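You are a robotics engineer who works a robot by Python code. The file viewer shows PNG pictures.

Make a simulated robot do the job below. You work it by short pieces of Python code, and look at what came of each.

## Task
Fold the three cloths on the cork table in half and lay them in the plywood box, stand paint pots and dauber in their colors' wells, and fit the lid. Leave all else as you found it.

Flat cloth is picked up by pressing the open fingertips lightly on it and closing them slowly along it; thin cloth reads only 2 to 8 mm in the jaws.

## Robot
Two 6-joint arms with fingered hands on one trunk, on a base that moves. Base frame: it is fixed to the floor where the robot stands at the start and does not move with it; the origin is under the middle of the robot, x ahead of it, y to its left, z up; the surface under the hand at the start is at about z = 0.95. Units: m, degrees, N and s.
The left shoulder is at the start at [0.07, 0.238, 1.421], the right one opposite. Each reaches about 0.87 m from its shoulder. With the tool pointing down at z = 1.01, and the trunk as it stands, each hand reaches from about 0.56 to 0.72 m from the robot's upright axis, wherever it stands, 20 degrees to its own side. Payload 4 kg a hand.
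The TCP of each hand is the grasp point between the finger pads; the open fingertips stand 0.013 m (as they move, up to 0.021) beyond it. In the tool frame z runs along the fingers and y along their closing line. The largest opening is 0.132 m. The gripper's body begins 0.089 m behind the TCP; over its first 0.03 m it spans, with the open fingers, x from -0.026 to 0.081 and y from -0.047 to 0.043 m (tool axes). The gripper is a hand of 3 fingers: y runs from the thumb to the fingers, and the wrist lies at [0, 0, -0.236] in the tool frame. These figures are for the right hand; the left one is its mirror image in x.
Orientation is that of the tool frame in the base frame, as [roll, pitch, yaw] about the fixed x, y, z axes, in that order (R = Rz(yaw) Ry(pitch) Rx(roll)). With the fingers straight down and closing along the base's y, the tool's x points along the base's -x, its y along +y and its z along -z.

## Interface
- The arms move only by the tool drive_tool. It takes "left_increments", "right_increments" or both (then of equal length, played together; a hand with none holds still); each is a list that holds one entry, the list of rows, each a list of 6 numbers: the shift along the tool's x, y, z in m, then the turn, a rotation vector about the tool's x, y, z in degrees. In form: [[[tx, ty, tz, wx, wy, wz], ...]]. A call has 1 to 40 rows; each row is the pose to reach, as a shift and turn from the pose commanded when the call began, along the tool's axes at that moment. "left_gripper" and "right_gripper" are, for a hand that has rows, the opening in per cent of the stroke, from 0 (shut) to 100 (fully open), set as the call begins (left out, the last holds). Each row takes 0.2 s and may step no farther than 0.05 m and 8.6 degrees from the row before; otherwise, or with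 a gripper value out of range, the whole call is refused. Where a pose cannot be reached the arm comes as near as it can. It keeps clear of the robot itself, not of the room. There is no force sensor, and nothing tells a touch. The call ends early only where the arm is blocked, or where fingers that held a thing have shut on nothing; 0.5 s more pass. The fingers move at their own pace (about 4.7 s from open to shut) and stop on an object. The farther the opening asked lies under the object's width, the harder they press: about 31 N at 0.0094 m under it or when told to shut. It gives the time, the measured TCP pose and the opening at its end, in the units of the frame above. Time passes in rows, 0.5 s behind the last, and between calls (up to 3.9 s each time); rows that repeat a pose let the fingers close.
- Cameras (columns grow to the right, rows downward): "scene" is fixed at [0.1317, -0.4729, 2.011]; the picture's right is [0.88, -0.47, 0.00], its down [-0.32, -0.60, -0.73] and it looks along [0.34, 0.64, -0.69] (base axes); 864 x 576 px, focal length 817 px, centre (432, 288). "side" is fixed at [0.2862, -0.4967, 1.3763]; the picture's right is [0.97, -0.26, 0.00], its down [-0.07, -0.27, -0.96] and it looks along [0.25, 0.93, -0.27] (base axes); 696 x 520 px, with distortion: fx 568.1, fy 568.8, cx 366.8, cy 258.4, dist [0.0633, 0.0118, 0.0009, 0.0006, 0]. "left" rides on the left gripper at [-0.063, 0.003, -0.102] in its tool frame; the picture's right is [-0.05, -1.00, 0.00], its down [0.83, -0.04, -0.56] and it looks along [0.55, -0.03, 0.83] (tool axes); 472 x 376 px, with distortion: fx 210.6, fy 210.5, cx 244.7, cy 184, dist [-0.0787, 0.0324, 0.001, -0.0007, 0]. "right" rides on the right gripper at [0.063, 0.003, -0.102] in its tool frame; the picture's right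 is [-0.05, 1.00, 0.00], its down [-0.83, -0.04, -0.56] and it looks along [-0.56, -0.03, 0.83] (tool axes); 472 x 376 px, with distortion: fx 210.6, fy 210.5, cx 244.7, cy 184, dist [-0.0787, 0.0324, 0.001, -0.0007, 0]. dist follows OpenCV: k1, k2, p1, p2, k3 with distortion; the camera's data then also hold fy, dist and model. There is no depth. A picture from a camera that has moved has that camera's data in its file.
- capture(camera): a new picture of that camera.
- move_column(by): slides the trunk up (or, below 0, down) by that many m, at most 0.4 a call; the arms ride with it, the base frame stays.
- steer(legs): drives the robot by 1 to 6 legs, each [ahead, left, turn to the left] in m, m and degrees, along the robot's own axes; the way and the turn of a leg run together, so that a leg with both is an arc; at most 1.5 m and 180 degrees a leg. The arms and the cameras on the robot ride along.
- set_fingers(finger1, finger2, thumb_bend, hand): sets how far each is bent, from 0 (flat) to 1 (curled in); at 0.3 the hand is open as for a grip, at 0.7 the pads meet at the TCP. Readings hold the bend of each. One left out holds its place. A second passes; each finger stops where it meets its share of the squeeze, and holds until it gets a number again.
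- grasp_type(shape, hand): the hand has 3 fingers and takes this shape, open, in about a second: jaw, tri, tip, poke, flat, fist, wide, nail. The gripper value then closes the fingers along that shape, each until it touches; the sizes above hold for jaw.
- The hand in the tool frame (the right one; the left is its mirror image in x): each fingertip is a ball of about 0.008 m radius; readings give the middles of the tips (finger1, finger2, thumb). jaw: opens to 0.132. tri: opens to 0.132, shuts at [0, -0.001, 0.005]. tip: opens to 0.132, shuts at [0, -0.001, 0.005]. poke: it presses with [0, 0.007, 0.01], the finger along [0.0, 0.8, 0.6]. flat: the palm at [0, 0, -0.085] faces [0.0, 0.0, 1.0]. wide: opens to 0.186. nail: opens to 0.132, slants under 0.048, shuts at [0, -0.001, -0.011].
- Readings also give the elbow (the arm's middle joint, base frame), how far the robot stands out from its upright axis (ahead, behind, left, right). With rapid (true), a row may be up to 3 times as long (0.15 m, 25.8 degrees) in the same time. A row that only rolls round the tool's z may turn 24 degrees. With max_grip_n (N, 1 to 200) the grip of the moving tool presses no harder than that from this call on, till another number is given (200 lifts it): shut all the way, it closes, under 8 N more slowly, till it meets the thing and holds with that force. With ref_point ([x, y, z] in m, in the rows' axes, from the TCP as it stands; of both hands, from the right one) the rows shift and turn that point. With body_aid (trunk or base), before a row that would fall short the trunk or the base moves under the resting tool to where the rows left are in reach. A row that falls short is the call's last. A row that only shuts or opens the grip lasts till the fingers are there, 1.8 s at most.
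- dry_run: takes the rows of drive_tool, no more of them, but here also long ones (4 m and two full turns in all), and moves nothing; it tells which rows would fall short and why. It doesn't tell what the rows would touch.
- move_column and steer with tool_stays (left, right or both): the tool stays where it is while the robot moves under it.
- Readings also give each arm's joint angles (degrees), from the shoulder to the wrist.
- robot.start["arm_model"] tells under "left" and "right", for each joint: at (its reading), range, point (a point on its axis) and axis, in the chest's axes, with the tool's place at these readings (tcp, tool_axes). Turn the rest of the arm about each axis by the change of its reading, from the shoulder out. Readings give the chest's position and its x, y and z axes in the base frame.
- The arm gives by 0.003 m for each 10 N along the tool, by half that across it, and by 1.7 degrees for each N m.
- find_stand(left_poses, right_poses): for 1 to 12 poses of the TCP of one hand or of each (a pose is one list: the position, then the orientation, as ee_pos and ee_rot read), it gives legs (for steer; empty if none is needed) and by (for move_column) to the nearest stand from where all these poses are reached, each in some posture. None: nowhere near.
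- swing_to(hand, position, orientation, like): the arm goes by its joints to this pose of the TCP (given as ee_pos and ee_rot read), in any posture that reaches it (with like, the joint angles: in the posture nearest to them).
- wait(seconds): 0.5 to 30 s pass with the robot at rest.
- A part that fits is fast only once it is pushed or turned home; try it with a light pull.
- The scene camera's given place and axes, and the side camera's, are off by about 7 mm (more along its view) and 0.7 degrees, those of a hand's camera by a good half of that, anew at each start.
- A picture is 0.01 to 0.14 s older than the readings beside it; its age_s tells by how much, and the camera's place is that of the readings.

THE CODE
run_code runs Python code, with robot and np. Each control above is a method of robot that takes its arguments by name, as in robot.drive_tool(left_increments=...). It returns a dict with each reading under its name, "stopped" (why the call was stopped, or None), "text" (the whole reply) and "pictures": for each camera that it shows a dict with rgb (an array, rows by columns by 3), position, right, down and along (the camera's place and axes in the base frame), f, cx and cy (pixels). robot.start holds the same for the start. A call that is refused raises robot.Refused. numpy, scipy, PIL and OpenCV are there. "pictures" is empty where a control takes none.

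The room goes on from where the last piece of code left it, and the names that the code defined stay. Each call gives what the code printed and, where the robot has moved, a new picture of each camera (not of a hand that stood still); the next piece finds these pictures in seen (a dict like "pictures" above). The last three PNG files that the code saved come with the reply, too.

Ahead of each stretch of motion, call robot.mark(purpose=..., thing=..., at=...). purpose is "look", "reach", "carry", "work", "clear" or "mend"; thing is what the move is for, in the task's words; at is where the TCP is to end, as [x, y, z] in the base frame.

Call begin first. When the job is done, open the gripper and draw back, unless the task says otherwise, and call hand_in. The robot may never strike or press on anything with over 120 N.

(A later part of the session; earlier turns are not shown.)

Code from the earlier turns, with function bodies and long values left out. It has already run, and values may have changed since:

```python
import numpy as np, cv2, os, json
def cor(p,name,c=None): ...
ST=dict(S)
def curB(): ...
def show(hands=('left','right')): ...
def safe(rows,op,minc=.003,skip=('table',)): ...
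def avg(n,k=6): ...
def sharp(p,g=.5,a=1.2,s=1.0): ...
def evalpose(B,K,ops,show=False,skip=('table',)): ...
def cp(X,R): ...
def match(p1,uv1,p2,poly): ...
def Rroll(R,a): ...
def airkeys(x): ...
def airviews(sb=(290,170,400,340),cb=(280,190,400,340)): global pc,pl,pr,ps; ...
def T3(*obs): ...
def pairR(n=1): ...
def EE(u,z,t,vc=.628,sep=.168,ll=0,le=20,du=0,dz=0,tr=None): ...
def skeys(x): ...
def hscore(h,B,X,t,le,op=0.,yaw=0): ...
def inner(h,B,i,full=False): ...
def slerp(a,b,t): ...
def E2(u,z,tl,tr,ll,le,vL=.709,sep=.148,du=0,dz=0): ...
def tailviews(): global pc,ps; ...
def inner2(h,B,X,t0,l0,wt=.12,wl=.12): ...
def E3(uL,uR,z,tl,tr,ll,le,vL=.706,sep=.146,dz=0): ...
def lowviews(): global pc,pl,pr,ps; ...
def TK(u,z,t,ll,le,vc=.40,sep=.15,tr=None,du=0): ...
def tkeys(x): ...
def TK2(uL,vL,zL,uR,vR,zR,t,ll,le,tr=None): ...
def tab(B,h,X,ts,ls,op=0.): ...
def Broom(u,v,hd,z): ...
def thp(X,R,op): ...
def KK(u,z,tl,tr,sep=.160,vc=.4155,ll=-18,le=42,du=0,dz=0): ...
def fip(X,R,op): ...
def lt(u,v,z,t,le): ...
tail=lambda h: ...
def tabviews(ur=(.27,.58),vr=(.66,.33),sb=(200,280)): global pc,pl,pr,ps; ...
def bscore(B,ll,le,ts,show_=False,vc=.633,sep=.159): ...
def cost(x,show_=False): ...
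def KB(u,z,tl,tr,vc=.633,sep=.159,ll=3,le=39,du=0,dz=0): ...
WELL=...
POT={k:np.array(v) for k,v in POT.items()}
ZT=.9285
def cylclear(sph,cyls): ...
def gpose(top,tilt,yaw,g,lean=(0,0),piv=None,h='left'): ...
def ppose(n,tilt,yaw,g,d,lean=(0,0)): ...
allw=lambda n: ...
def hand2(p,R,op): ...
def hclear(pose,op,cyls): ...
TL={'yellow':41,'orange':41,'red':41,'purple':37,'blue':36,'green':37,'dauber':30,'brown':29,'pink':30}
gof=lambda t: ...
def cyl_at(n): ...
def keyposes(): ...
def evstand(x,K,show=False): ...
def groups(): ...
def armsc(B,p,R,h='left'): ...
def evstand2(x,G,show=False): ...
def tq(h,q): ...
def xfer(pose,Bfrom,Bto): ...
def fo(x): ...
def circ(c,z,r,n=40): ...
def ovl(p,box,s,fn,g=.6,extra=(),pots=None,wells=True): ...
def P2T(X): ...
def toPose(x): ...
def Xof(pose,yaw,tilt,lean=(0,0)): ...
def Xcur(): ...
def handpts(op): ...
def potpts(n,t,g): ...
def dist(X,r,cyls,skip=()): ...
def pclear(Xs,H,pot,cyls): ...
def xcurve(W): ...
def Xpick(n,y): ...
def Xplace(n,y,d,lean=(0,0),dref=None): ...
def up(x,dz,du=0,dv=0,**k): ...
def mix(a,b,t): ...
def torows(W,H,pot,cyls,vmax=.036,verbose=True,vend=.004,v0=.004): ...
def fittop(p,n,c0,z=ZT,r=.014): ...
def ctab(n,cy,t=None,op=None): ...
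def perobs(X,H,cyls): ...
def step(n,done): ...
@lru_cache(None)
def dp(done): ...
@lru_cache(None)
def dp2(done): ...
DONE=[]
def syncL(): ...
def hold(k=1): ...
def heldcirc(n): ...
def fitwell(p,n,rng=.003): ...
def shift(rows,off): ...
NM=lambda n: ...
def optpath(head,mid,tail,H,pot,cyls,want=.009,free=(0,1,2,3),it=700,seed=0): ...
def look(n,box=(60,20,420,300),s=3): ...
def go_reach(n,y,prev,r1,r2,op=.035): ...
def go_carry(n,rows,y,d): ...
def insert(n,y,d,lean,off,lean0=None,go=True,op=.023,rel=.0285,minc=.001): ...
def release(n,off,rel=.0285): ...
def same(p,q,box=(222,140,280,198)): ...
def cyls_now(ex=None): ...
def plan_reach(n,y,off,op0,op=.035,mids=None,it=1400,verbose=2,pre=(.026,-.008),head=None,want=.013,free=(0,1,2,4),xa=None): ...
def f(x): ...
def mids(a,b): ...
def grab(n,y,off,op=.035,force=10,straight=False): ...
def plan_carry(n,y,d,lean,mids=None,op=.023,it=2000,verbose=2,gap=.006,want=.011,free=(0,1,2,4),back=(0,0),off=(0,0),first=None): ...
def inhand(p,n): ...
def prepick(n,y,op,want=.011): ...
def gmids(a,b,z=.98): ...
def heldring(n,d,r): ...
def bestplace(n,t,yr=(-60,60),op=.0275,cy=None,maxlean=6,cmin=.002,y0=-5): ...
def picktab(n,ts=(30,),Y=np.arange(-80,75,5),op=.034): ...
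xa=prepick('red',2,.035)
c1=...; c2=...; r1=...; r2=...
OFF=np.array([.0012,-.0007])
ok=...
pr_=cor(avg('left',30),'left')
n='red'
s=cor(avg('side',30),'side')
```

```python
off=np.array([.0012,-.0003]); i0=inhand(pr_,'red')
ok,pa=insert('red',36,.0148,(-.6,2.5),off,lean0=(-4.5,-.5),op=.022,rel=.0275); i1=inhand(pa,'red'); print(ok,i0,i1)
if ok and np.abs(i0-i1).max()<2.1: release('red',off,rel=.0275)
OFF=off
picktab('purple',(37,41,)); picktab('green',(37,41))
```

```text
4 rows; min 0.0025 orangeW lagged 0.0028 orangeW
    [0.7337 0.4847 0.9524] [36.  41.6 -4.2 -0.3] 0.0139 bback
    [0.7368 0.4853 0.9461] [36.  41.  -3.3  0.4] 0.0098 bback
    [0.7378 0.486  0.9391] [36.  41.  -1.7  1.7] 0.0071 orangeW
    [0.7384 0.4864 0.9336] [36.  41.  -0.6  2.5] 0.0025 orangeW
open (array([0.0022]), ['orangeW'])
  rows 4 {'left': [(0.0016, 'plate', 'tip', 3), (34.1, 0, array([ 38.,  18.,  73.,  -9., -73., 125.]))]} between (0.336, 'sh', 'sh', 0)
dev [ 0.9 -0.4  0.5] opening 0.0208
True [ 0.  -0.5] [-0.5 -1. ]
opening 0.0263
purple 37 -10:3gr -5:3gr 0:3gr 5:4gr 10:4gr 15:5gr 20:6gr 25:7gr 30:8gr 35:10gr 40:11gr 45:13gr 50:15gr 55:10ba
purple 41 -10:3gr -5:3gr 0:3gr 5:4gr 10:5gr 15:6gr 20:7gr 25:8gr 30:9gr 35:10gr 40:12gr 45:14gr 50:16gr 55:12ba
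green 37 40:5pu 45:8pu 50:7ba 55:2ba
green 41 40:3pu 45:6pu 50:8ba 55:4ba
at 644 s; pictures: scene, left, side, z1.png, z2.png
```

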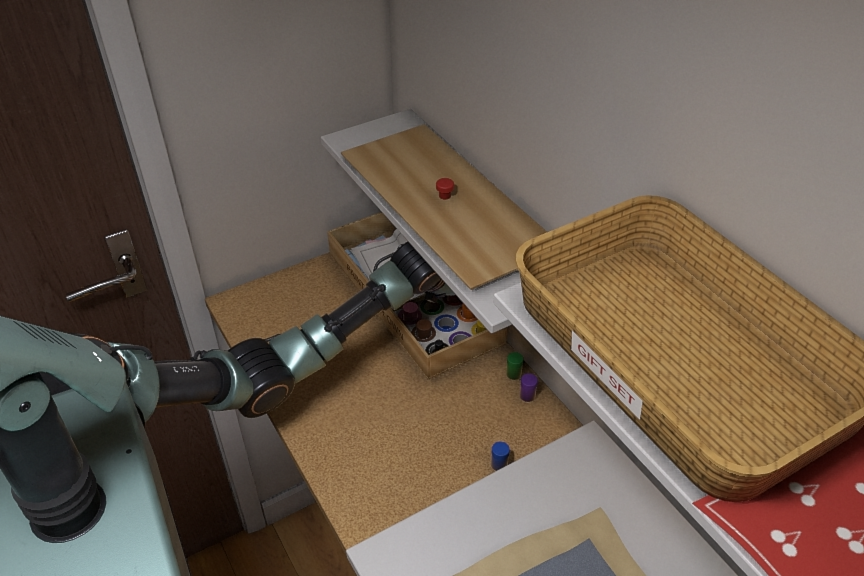

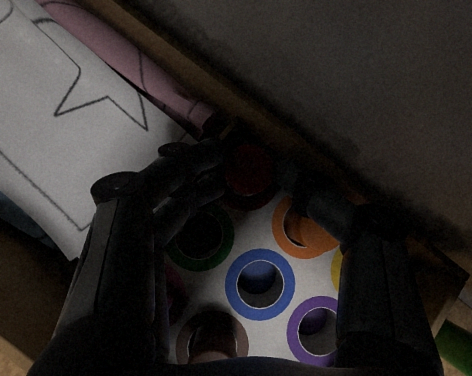

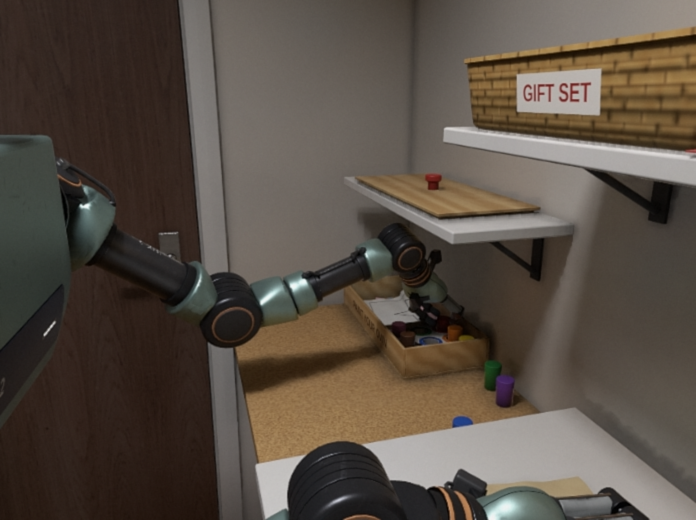

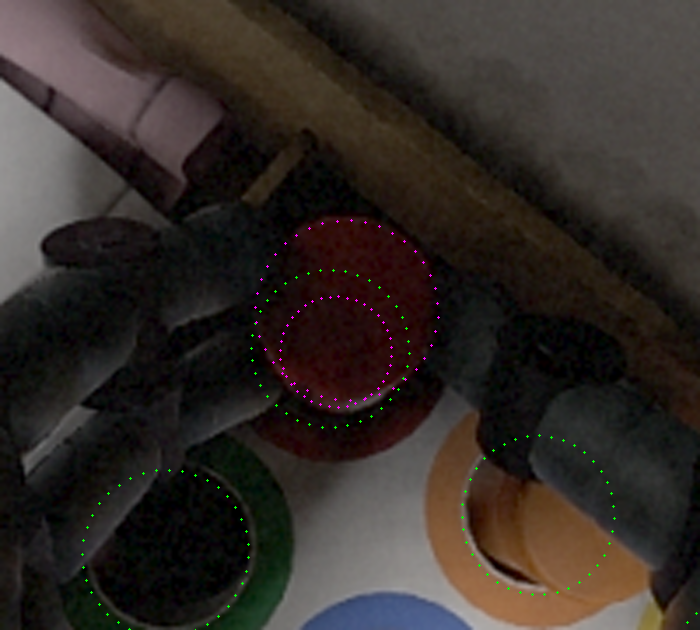

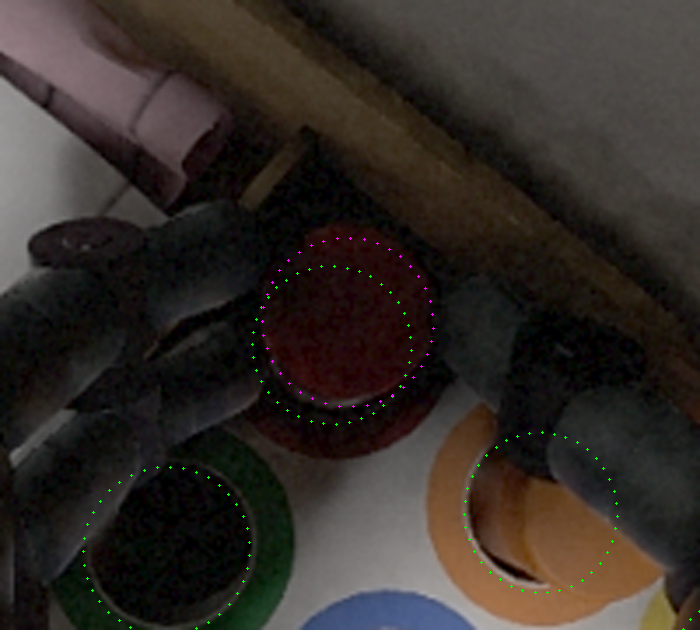

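```python
n='green'
for t in (37,39,41):
    H=handpts(.034); cy=cyls_now(n); Y=np.array([-5,0,5,10,42,45,48,51]); X=np.array([Xof(gpose([*POT[n],ZT],t,y,gof(t)),y,t) for y in Y]); c,nm=pclear(X,H,None,cy)
    print(t,[(int(y),round(float(a)*1000,1),b,round(float(armsc(curB(),*toPose(x))[0]),0)) for y,a,b,x in zip(Y,c,nm,X)])
def cyW(names): return {m+'W':(WELL[m],.937,.0145 if m!='dauber' else .008) for m in names}
for t in (37,39,41):
    print('green',t,bestplace('green',t,yr=(10,60),cy=cyW(DONE),maxlean=4,y0=40))
for t in (37,41):
    print('purple first',t,bestplace('purple',t,yr=(-75,-30),cy=cyW(DONE+['green']),maxlean=4,y0=-45),' blue last',bestplace('blue',t,yr=(-60,0),cy=cyW(DONE+['green','purple']),maxlean=4,y0=-40))
    print('blue first',t,bestplace('blue',t,yr=(-60,0),cy=cyW(DONE+['green']),maxlean=4,y0=-40),' purple last',bestplace('purple',t,yr=(-75,-30),cy=cyW(DONE+['green','blue']),maxlean=4,y0=-45))
```

```text
37 [(-5, -1.8, 'purple', 28.0), (0, -3.1, 'purple', 28.0), (5, -3.6, 'purple', 28.0), (10, -3.7, 'purple', 28.0), (42, 5.8, 'purple', 19.0), (45, 7.7, 'purple', 18.0), (48, 8.2, 'back', 16.0), (51, 5.9, 'back', 15.0)]
39 [(-5, -2.2, 'purple', 29.0), (0, -3.7, 'purple', 29.0), (5, -4.4, 'purple', 29.0), (10, -4.6, 'purple', 29.0), (42, 4.9, 'purple', 20.0), (45, 6.9, 'purple', 19.0), (48, 8.6, 'back', 17.0), (51, 6.7, 'back', 15.0)]
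41 [(-5, -2.5, 'purple', 30.0), (0, -4.3, 'purple', 30.0), (5, -5.2, 'purple', 30.0), (10, -5.4, 'purple', 29.0), (42, 4.1, 'purple', 21.0), (45, 6.0, 'purple', 19.0), (48, 8.0, 'purple', 17.0), (51, 7.1, 'back', 15.0)]
green 37 [21.5665  0.6649 -3.9252  0.0171]
green 39 [22.6685  2.3181 -3.1668  0.0167]
green 41 [23.5903  3.3539 -2.1749  0.0157]
purple first 37 [-47.7614  -2.7721   1.5537   0.0172]  blue last [-4.528   0.1186 -1.1356  0.0178]
blue first 37 [-5.7712  1.0525 -3.8409  0.0189]  purple last [-74.8981   0.7883   3.3884   0.0162]
purple first 41 [-50.7408  -0.3184  -0.4163   0.0163]  blue last [-5.7792  0.0365 -2.3262  0.017 ]
blue first 41 [-6.2411  0.8231 -3.8232  0.0176]  purple last [-74.754    1.8989  -0.122    0.0155]
at 644 s; pictures: none, as the robot has not moved
```

```python
TL['green']=39
xa=prepick('green',47,.033)
r1,c1,r2,c2=plan_reach('green',47,OFF,.0265,op=.033,head=lambda x:up(x,.03,-.018,-.012,tilt=x[4]+6),xa=xa,mids=lambda a,b:[np.r_[.712,.41,.975,39,53,0,0],np.r_[.715,.32,.968,44,53,0,0]],verbose=2,want=.012)
ok=safe({'left':r1['left']+r2['left']},.027,minc=.001,skip=())
if ok and c1>-.002 and c2>.007: p=go_reach('green',47,'red',r1,r2,op=.034); show()
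```

```text
prepick [-0.0086 -0.0073  0.0256  2.962 ] [0.0036 0.0034 0.0034 0.0039 0.004  0.0049 0.0065 0.0087 0.0111]
5 rows; min -0.0001 redW lagged -0.0001 redW
    [0.7369 0.4836 0.9381] [35.7 40.6 -1.4  1.9] 0.0005 redW
    [0.7345 0.4814 0.943 ] [35.7 41.4 -1.4  1.9] 0.0019 redW
    [0.7316 0.4792 0.9482] [35.7 42.4 -1.4  1.9] 0.004 redW
    [0.7262 0.4762 0.9564] [35.7 44.1 -1.4  1.9] 0.0082 shelf
    [0.7209 0.4738 0.9635] [35.7 45.9 -1.4  1.9] 0.0061 shelf
12 rows; min 0.0061 shelf lagged 0.0061 shelf
    [0.7212 0.4625 0.964 ] [36.3 46.9 -1.   1.4] 0.0082 shelf
    [0.7217 0.4467 0.9649] [37.1 48.  -0.5  0.7] 0.0108 shelf
    [0.7226 0.4275 0.9661] [38.2 49.1 -0.1  0.1] 0.013 shelf
    [0.7237 0.4058 0.9679] [39.4 50.1  0.   0. ] 0.0143 shelf
    [0.7254 0.3836 0.9706] [40.8 50.9  0.   0. ] 0.0141 shelf
    [0.7272 0.3621 0.9734] [42.2 51.6  0.   0. ] 0.0134 shelf
    [0.7287 0.3418 0.9754] [43.5 52.   0.   0. ] 0.012 bright
    [0.7297 0.322  0.9746] [44.6 51.7  0.   0. ] 0.0125 shelf
    [0.7305 0.3035 0.9678] [45.6 49.4  0.   0. ] 0.0121 shelf
    [0.731  0.2885 0.9577] [46.4 45.9  0.   0. ] 0.0122 shelf
    [0.7312 0.2796 0.9501] [46.8 43.3  0.   0. ] 0.0124 green
    [0.7313 0.2753 0.946 ] [47. 42.  0.  0.] 0.0111 green
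  rows 17 {'left': [(0.006, 'plate', 'tip', 0), (7.3, 14, array([ 45., -10.,  64., -45., -81., 142.]))]} between (0.2976, 'wrist', 'cam', 16)
at 644 s; pictures: scene, side
```

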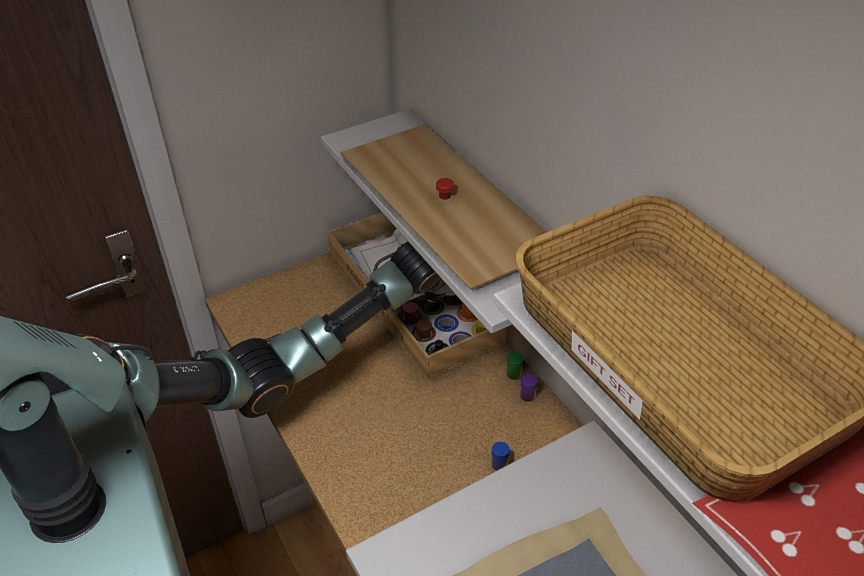

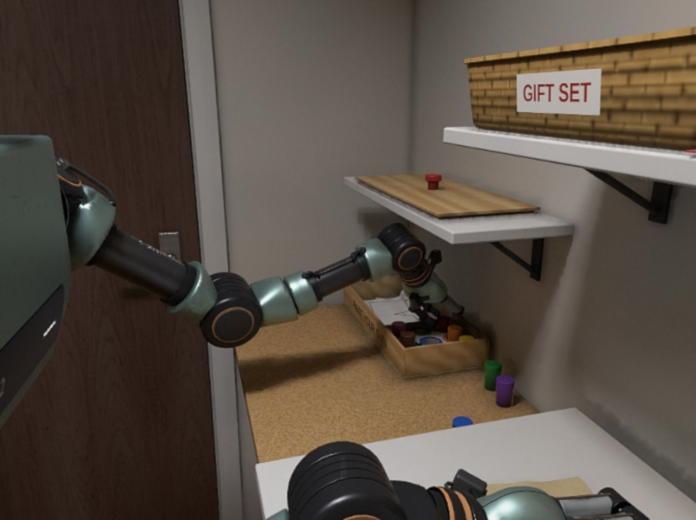

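```python
r1,c1,r2,c2=plan_reach('green',47,OFF,.0265,op=.033,head=lambda x:up(x,.03,-.018,-.012,tilt=x[4]+8.5),xa=xa,mids=lambda a,b:[np.r_[.722,.41,.969,39,51,0,0],np.r_[.728,.32,.974,44,52,0,0]],verbose=1,want=.012)
ok=safe({'left':r1['left']+r2['left']},.027,minc=.001,skip=())
if ok and c1>-.002 and c2>.007: p=go_reach('green',47,'red',r1,r2,op=.034); show()
```

```text
6 rows; min -0.0001 redW lagged -0.0001 redW
12 rows; min 0.0111 green lagged 0.0112 green
  rows 18 {'left': [(0.0062, 'plate', 'tip', 0), (7.2, 15, array([ 45., -10.,  64., -45., -81., 142.]))]} between (0.2976, 'wrist', 'cam', 17)
   left meas-cmd mm [ 0.9 -0.7  0.5] deg [-0.   0.   0.1] tips [[0.7223, 0.301, 0.9506], [0.7109, 0.2879, 0.9338], [0.7535, 0.2585, 0.9433]]
   right meas-cmd mm [-0.   1.2  0.3] deg [-0.  -0.   0.1] tips [[0.571, -0.234, 1.0464], [0.5684, -0.2587, 1.0494], [0.555, -0.2495, 1.0142]]
   green [ 1.5 -1. ] 0.86
   purple [2. 0.] 0.73
t 648.9 stopped None base [-0.0184, 0.0629, -2.5] chest [-0.0177  0.0638 -2.2006  1.2495]
  left room [0.7321 0.2746 0.9465] z-axis [ 0.455  0.489 -0.744] y-axis [-0.733  0.681 -0.   ] open 0.0341 q [ 47.4 -10.5  59.6 -41.9 -82.8 144.1] tips [[-0.0121, 0.0252, 0.0054], [0.012, 0.0246, 0.0063], [0.0001, -0.0266, 0.0042]]
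  right room [ 0.5586 -0.2473  1.0332] z-axis [ 0.923 -0.113 -0.368] y-axis [0.376 0.063 0.924] open 0.0211 q [  4.1   6.8 127.8   0.7 -63.4   0.4] tips [[0.0129, 0.0177, 0.005], [-0.0121, 0.0179, 0.0044], [-0.0005, -0.0191, 0.0039]]
at 649 s; pictures: scene, left, side, z1.png
```

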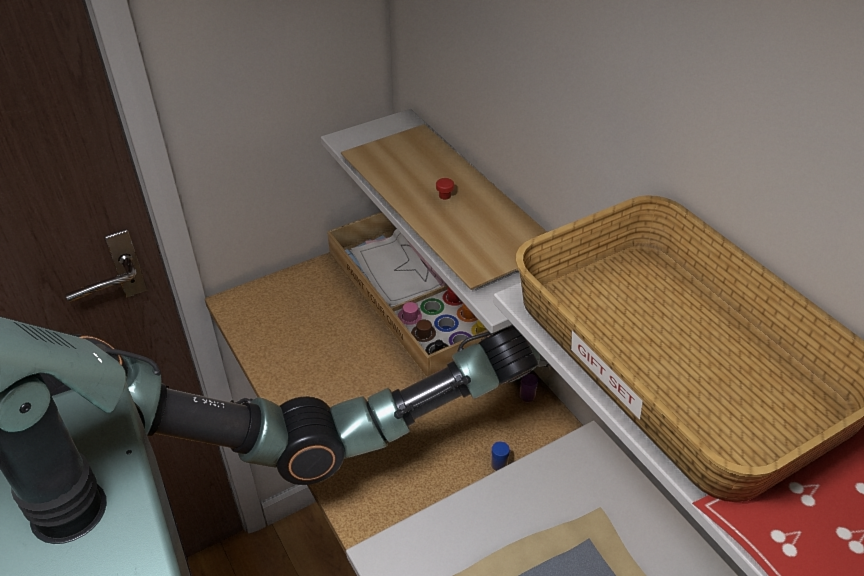

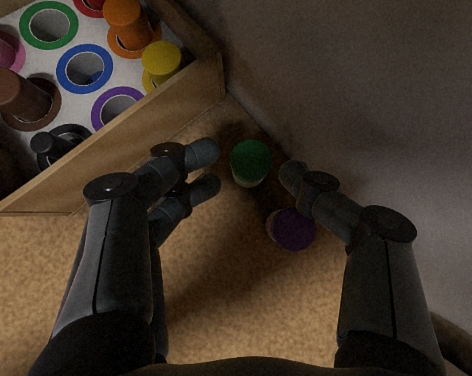

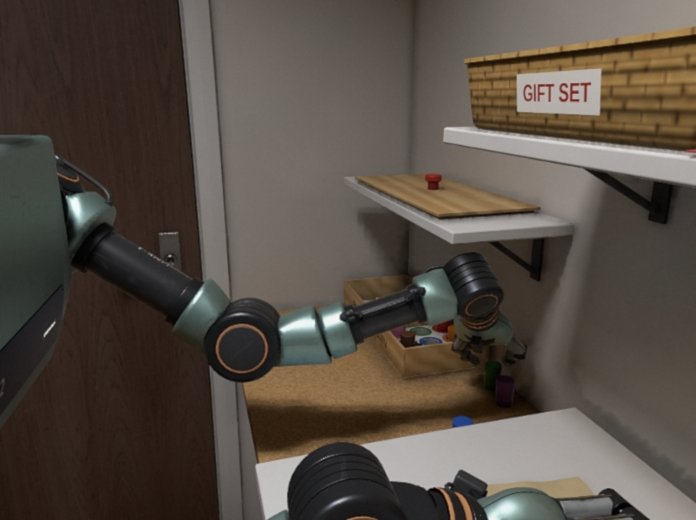

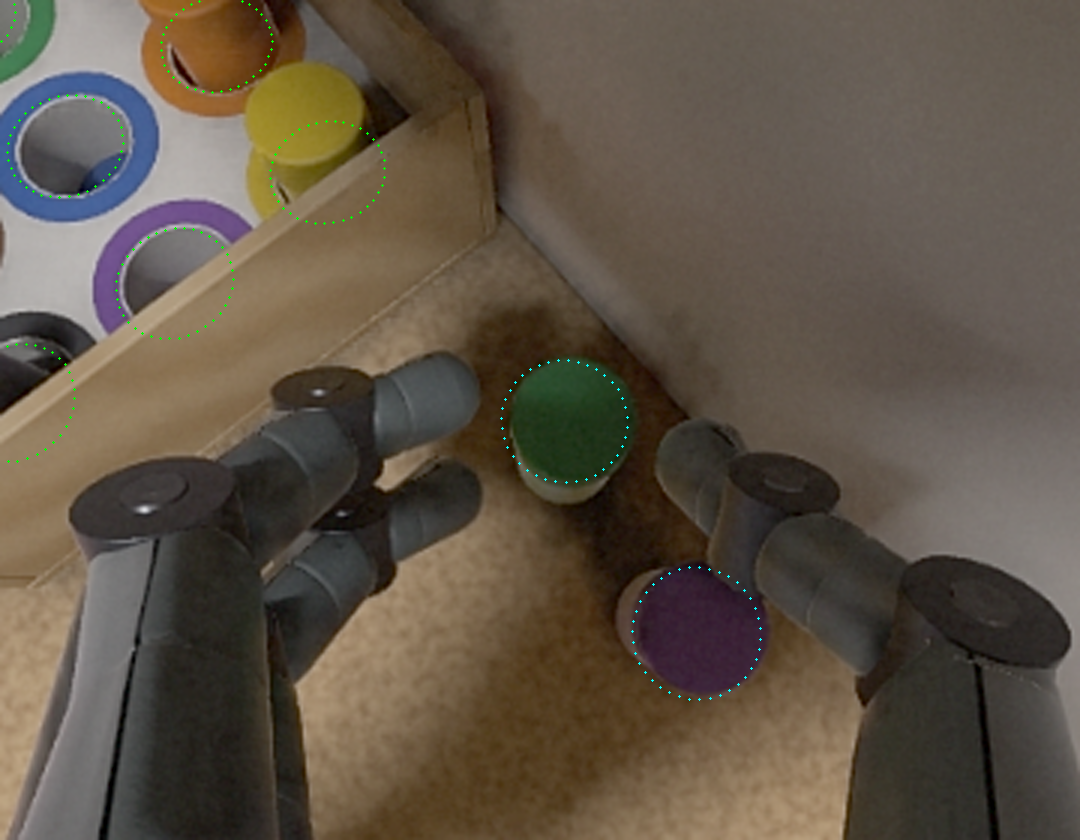

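```python
OFF=np.array([.0015,-.001]); n='green'
if grab('green',47,OFF,op=.034,straight=True) and .020<ST['left_opening']<.0245:
    m=[np.r_[.718,.293,.955,38,45,0,0],np.r_[.69,.345,.993,26,48,0,0],np.r_[.688,.42,.975,23,43,0,-1]]
    W,rows,c=plan_carry('green',23,.016,(0,-3),mids=m,off=OFF,it=2600,want=.011,gap=.007,first=lambda x:up(x,.008,-.001,0,tilt=x[4]+1))
    ok=safe(rows,.023,minc=.004,skip=())
    if ok and c>.005:
        p,off=go_carry('green',rows,23,.016); print(off)
        s=cor(avg('side',12),'side'); ovl(s,(385,290,465,355),10,'z2.png',extra=heldcirc(n),pots=[],wells=True,g=.5)
```

```text
4 rows; min 0.0038 green lagged 0.0038 green
    [0.7329 0.2773 0.9402] [47.1 41.2  0.  -0. ] 0.0069 green
    [0.7358 0.2795 0.9321] [47.  40.3  0.  -0. ] 0.0042 green
    [0.7383 0.2814 0.925 ] [47.  39.5  0.  -0. ] 0.0038 green
    [0.7399 0.2826 0.9204] [47. 39.  0. -0.] 0.0041 green
  rows 4 {'left': [(0.0077, 'back', 'finger', 3), (8.5, 0, array([ 48., -10.,  58., -41., -82., 145.]))]} between (0.3015, 'fore', 'cam', 0)
   left meas-cmd mm [ 0.  -0.1  0.2] deg [-0.1 -0.2  0.2] tips [[0.7365, 0.3026, 0.9245], [0.7252, 0.2884, 0.9089], [0.758, 0.2701, 0.9174]]
   right meas-cmd mm [0.1 1.2 0.3] deg [0. 0. 0.] tips [[0.5711, -0.234, 1.0464], [0.5685, -0.2587, 1.0494], [0.5551, -0.2495, 1.0142]]
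opening 0.0216
14 rows; min 0.0064 pot:plate lagged 0.0066 pot:plate
    [0.7388 0.2825 0.9292] [47.2 40.2 -0.2  0.2] 0.0112 purple
    [0.7324 0.2858 0.9408] [44.7 43.  -0.1  0.1] 0.0179 purple
    [0.7227 0.2927 0.9537] [40.3 46.5 -0.   0. ] 0.0179 shelf
    [0.7138 0.3024 0.967 ] [35.9 49.   0.   0. ] 0.0124 shelf
    [0.7072 0.3143 0.9785] [32.1 50.7  0.   0. ] 0.0114 shelf
    [0.7009 0.33   0.9891] [28.4 52.   0.   0. ] 0.0108 pot:bright
    [0.6964 0.3487 0.9937] [25.9 52.6  0.  -0. ] 0.0118 pot:bright
    [0.6942 0.3678 0.9915] [24.6 51.7  0.  -0.1] 0.0116 pot:bright
    [0.6923 0.3916 0.986 ] [23.6 49.7  0.  -0.5] 0.0212 pot:yellowW
    [0.6907 0.4211 0.9778] [23.  46.6  0.  -1. ] 0.0173 shelf
    [0.6896 0.4451 0.9705] [23.  44.   0.  -1.6] 0.0131 shelf
    [0.6889 0.4636 0.9637] [23.  41.7  0.  -2.2] 0.0099 shelf
    [0.6885 0.4766 0.9585] [23.  40.   0.  -2.7] 0.0079 shelf
    [0.6884 0.4832 0.9556] [23. 39.  0. -3.] 0.0064 pot:plate
  rows 14 {'left': [(0.0121, 'back', 'finger', 0), (6.9, 3, array([ 35.,  -8.,  81., -39., -78., 128.]))]} between (0.3054, 'wrist', 'cam', 2)
   left meas-cmd mm [0.3 0.6 0. ] deg [ 0.1 -0.1 -0.3] tips [[0.6931, 0.5048, 0.9607], [0.6769, 0.4975, 0.9446], [0.6991, 0.4668, 0.9514]]
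   right meas-cmd mm [0.2 2.1 0.4] deg [-0.  -0.   0.1] tips [[0.5712, -0.2331, 1.0465], [0.5687, -0.2578, 1.0495], [0.5552, -0.2486, 1.0143]]
opening 0.0213
   pink 1.5 0.5 (0.0235, 0.58)
   red 1.5 0.0 (0.023, 0.83)
   brown 1.0 0.0 (0.0235, 1.12)
   blue 1.5 0.5 (0.0235, 0.8)
   orange 1.5 0.5 (0.0235, 0.67)
   dauber 0.5 2.0 (0.0225, 0.63)
   purple 3.0 1.5 (0.0235, 0.81)
   yellow 2.0 0.5 (0.0235, 0.6)
[0.001 0.   ]
at 655 s; pictures: scene, left, side, z1.png, z2.png
```

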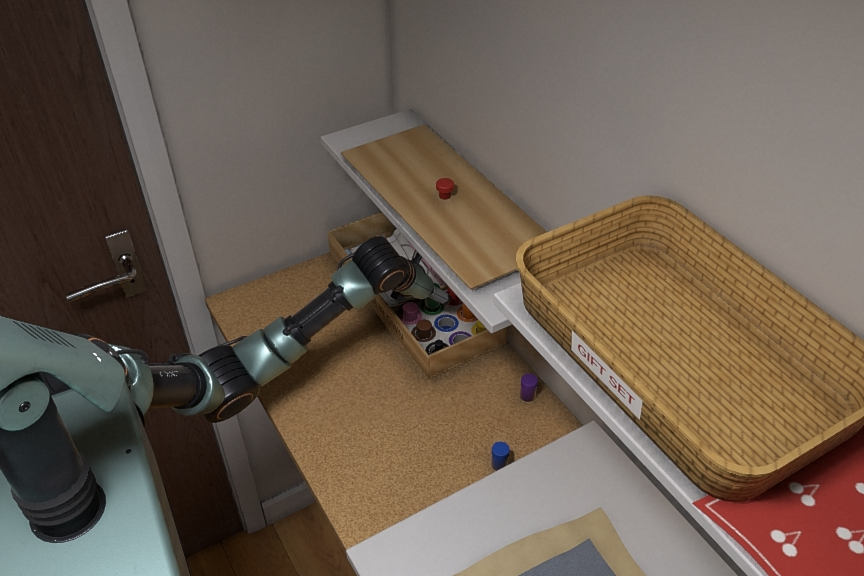

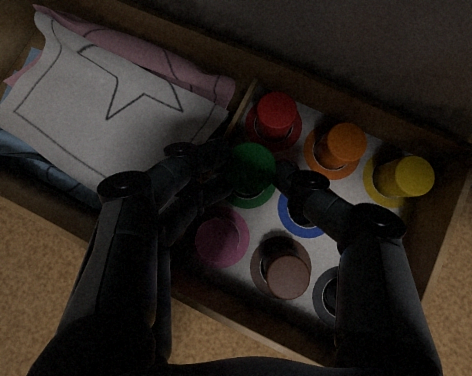

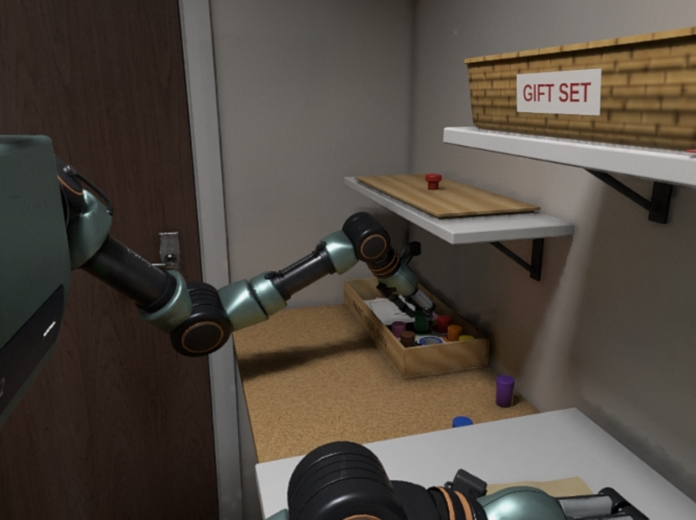

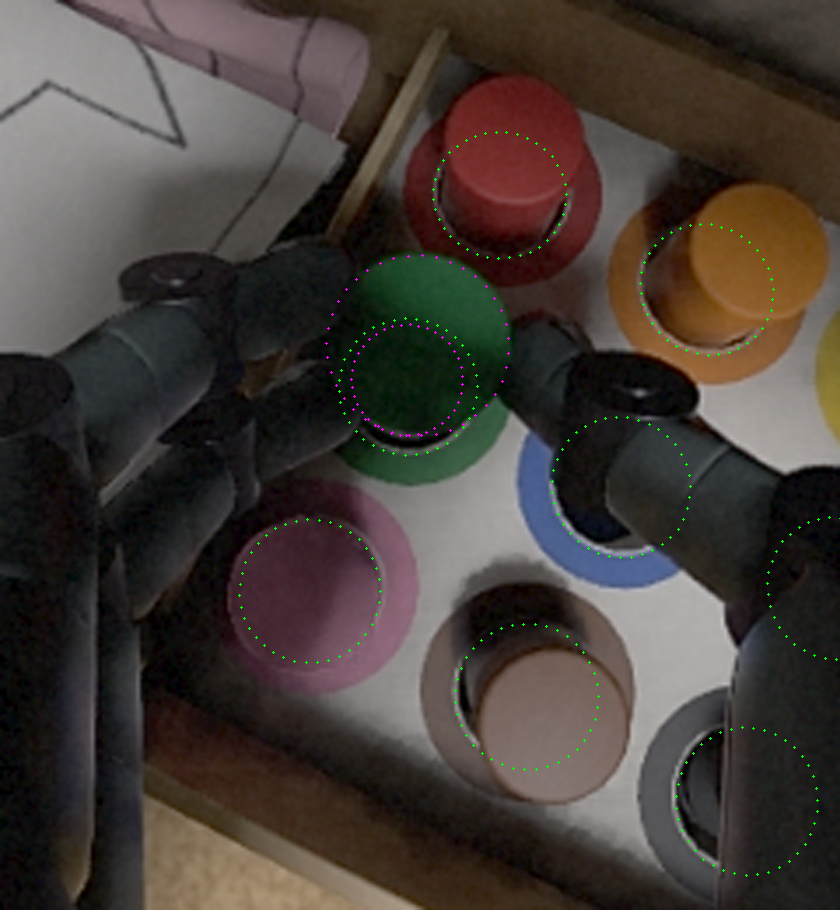

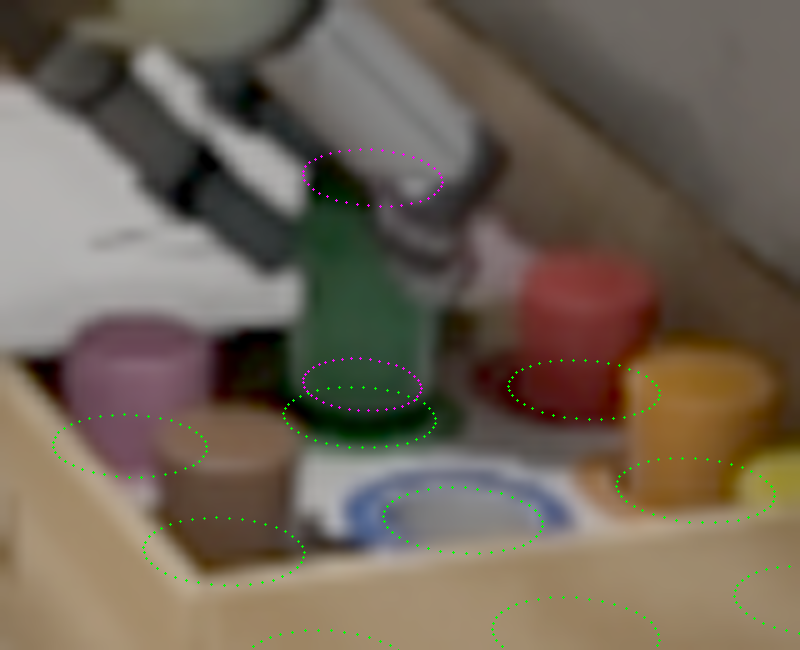

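```python
off=np.array([.0013,-.0001]); i0=inhand(p,'green')
ok,pa=insert('green',22.7,.016,(2.2,-3.2),off,lean0=(0,-3),op=.022,rel=.0275); i1=inhand(pa,'green'); print(ok,i0,i1)
if ok and np.abs(i0-i1).max()<2.1: release('green',off,rel=.0275)
OFF=off
picktab('purple',(38,41,)); picktab('blue',(38,))
```

```text
3 rows; min 0.0012 pinkW lagged 0.0014 pinkW
    [0.6888 0.4836 0.948 ] [22.7 39.   0.4 -3.1] 0.0101 pinkW
    [0.6894 0.4839 0.9385] [22.7 39.   1.7 -3.2] 0.0041 pinkW
    [0.6896 0.484  0.9327] [22.7 39.   2.2 -3.2] 0.0012 pinkW
open (array([0.002]), ['pinkW'])
  rows 3 {'left': [(0.003, 'plate', 'tip', 2), (34.5, 0, array([ 31.,  25.,  85.,   5., -80., 111.]))]} between (0.336, 'sh', 'sh', 0)
dev [-0.1 -0.5  0.2] opening 0.0213
True [ 0.5 -1. ] [ 0.5 -0.5]
opening 0.0257
purple 38 -60:2ba -55:6ba -50:10ba -45:13ba -40:15ba -35:16ba -30:17ba -25:19ba -20:20ta -15:20ta -10:20ta -5:20ta 0:20ta 5:20ta 10:20ta 15:20ta 20:20ta 25:20ta 30:20ta 35:20ta 40:20ta 45:19ba 50:15ba 55:11ba
purple 41 -60:4ba -55:8ba -50:11ba -45:14ba -40:15ba -35:16ba -30:18ba -25:19ta -20:19ta -15:19ta -10:19ta -5:19ta 0:19ta 5:19ta 10:19ta 15:19ta 20:19ta 25:19ta 30:19ta 35:19ta 40:19ta 45:19ta 50:16ba 55:12ba
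blue 38 -80:20ta -75:20ta -70:20ta -65:20ta -60:20ta -55:20ta -50:20ta -45:18wh -40:15wh -35:11wh
at 657 s; pictures: scene, left, side, z1.png, z2.png
```

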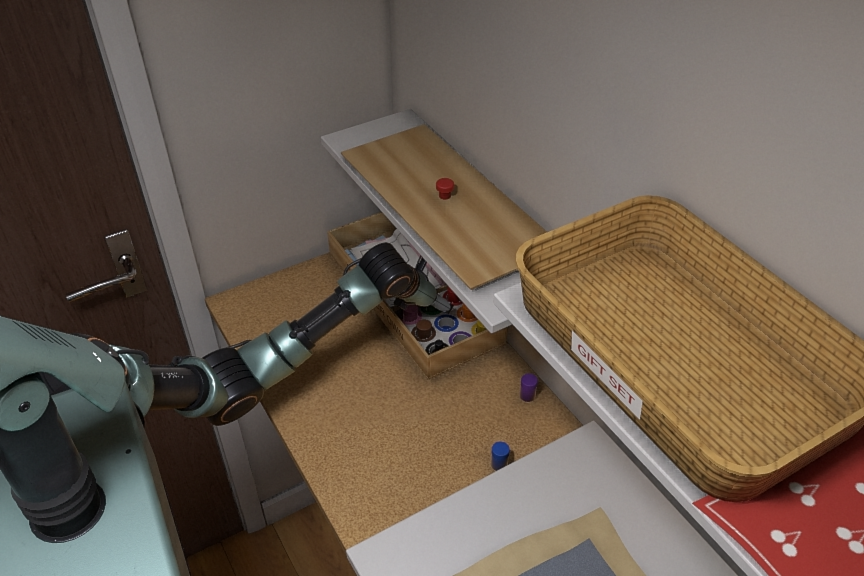

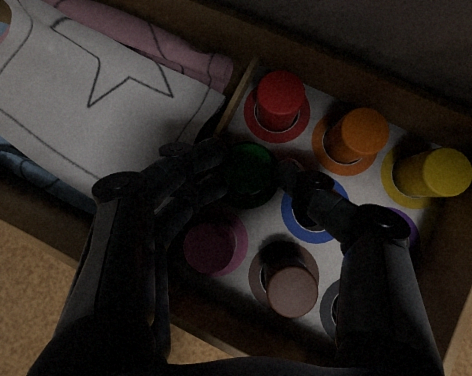

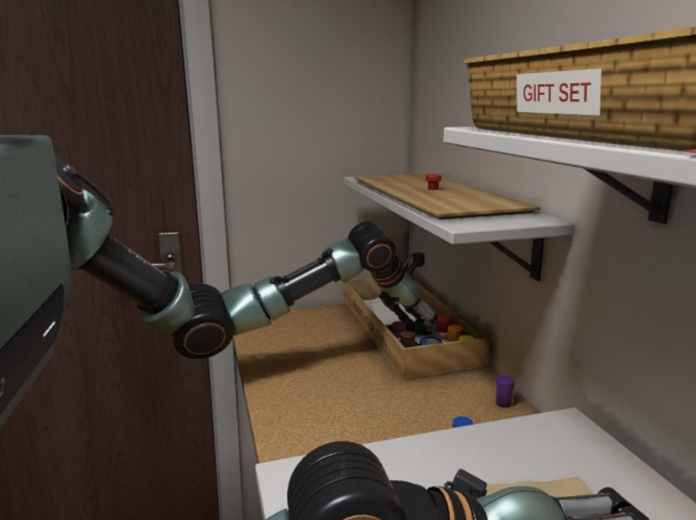

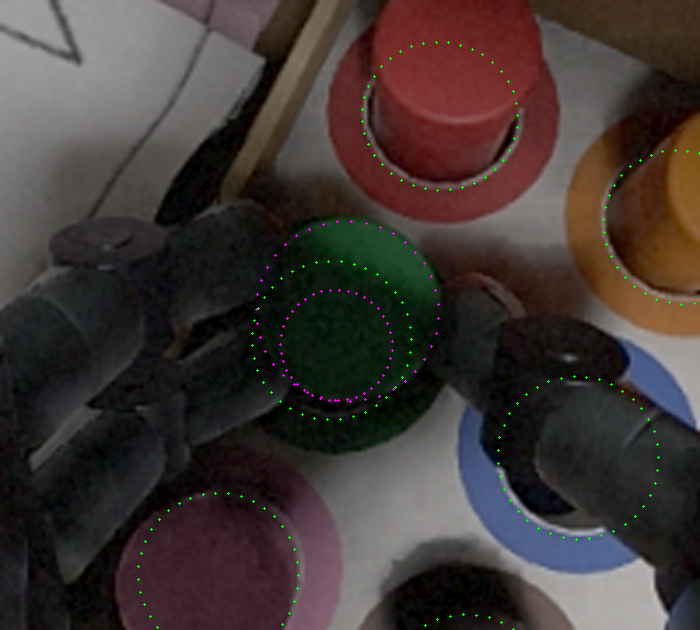

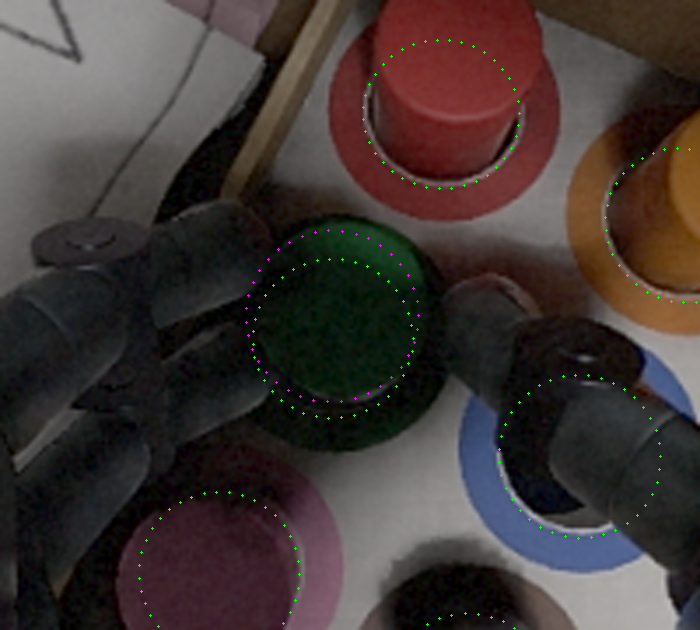

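```python
TL['purple']=40
xa=prepick('purple',-20,.035)
r1,c1,r2,c2=plan_reach('purple',-20,OFF,.026,op=.035,head=lambda x:up(x,.034,-.006,-.006,tilt=x[4]+5),xa=xa,mids=lambda a,b:[np.r_[.69,.39,.975,8,45,0,0],np.r_[.705,.30,.967,-10,45,0,0]],verbose=2,want=.013)
ok=safe({'left':r1['left']+r2['left']},.027,minc=.001,skip=())
if ok and c1>-.002 and c2>.007: p=go_reach('purple',-20,'green',r1,r2,op=.035); show()
```

```text
prepick [-0.0165  0.0099  0.0228  0.5605] [0.0045 0.0043 0.0043 0.0047 0.0049 0.0057 0.0071 0.009  0.0114]
5 rows; min -0.0022 greenW lagged -0.0022 greenW
    [0.6876 0.4833 0.9381] [22.9 38.5  1.4 -3.4] -0.0004 greenW
    [0.6863 0.4827 0.9442] [22.9 39.2  1.4 -3.4] 0.0003 greenW
    [0.6852 0.4818 0.9504] [22.9 40.1  1.4 -3.4] 0.0013 greenW
    [0.6842 0.4803 0.9573] [22.9 41.2  1.4 -3.4] 0.0054 greenW
    [0.6832 0.4776 0.9665] [22.9 42.9  1.4 -3.4] 0.0122 shelf
11 rows; min 0.0114 purple lagged 0.0115 purple
    [0.6833 0.4654 0.9701] [21.6 43.6  1.2 -2.9] 0.0141 shelf
    [0.684  0.4437 0.9753] [19.  44.8  0.8 -1.9] 0.0182 shelf
    [0.6855 0.4122 0.9803] [14.8 46.   0.3 -0.8] 0.0242 shelf
    [0.688  0.377  0.9827] [ 9.4 46.7  0.  -0. ] 0.0284 bright
    [0.6911 0.3454 0.9808] [ 3.8 46.5  0.   0. ] 0.0212 bright
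    [0.6945 0.3211 0.9754] [-1.2 46.   0.   0. ] 0.013 bright
    [0.6986 0.2979 0.9683] [-6.3 45.2  0.   0. ] 0.0214 bright
    [0.7038 0.2735 0.9597] [-11.9  44.    0.    0. ] 0.0175 shelf
    [0.7083 0.2566 0.9521] [-16.   42.5   0.    0. ] 0.0138 shelf
    [0.7117 0.2464 0.9463] [-18.7  41.3   0.    0. ] 0.0127 purple
    [0.7136 0.2415 0.943 ] [-20.   40.6   0.    0. ] 0.0114 purple
  rows 16 {'left': [(0.0041, 'bdiv', 'tip', 0), (20.5, 15, array([ 34.,   6.,  84.,  16., -79.,  76.]))]} between (0.336, 'sh', 'sh', 0)
at 657 s; pictures: scene, side
```

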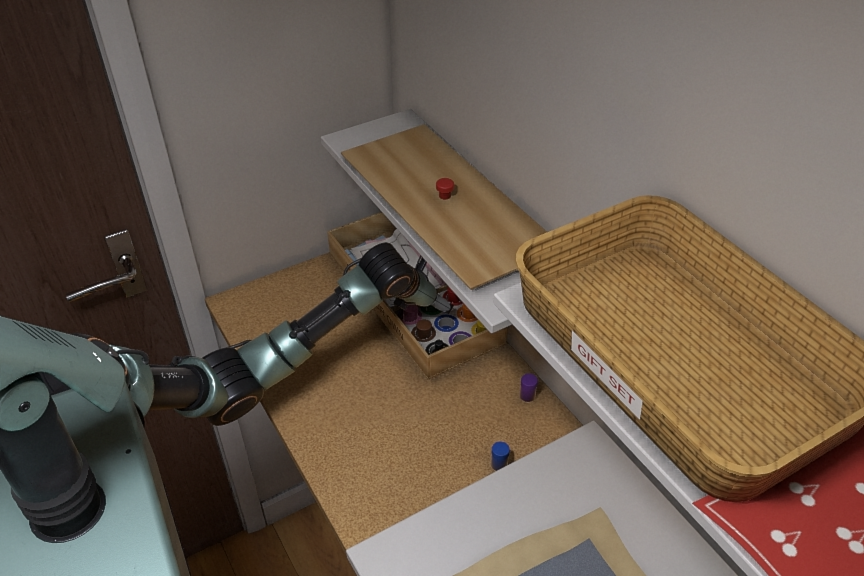

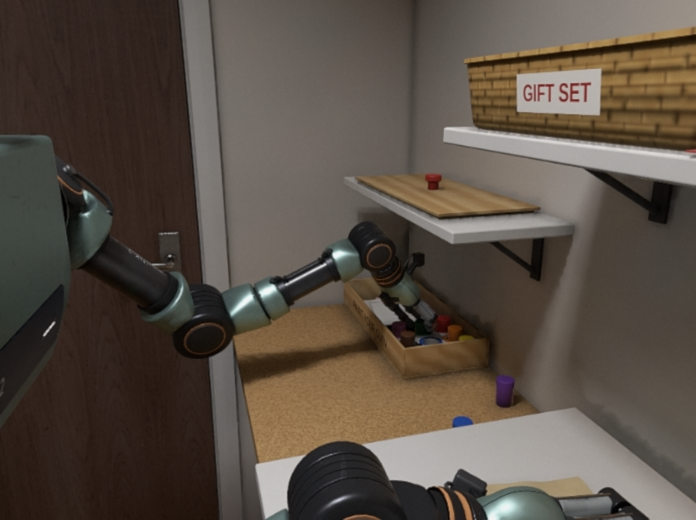

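```python
p=go_reach('purple',-20,'green',r1,r2,op=.035); show()
```

```text
left meas-cmd mm [ 0.3  0.4 -0.3] deg [ 0.2 -0.3  0.1] tips [[0.7346, 0.261, 0.9461], [0.7175, 0.2672, 0.9306], [0.7072, 0.2156, 0.94]]
   right meas-cmd mm [-0.   1.6  0.4] deg [-0.  -0.   0.1] tips [[0.571, -0.2336, 1.0465], [0.5685, -0.2583, 1.0495], [0.555, -0.2491, 1.0143]]
   purple [1. 0.] 0.92
   blue [ 1.  -0.5] 1.11
t 661.9 stopped None base [-0.0184, 0.0629, -2.5] chest [-0.018   0.0643 -2.2006  1.2495]
  left room [0.714  0.2419 0.9427] z-axis [ 0.616 -0.219 -0.757] y-axis [0.341 0.94  0.005] open 0.0338 q [ 33.6   5.6  84.5  15.6 -78.4  75.5] tips [[-0.0119, 0.025, 0.0059], [0.012, 0.0249, 0.0058], [-0.0003, -0.0271, 0.0037]]
  right room [ 0.5587 -0.2469  1.0333] z-axis [ 0.923 -0.113 -0.368] y-axis [0.376 0.063 0.924] open 0.0211 q [  4.1   6.8 127.7   0.7 -63.4   0.4] tips [[0.0129, 0.0177, 0.005], [-0.0121, 0.0179, 0.0044], [-0.0005, -0.0191, 0.0039]]
at 662 s; pictures: scene, left, side, z1.png
```

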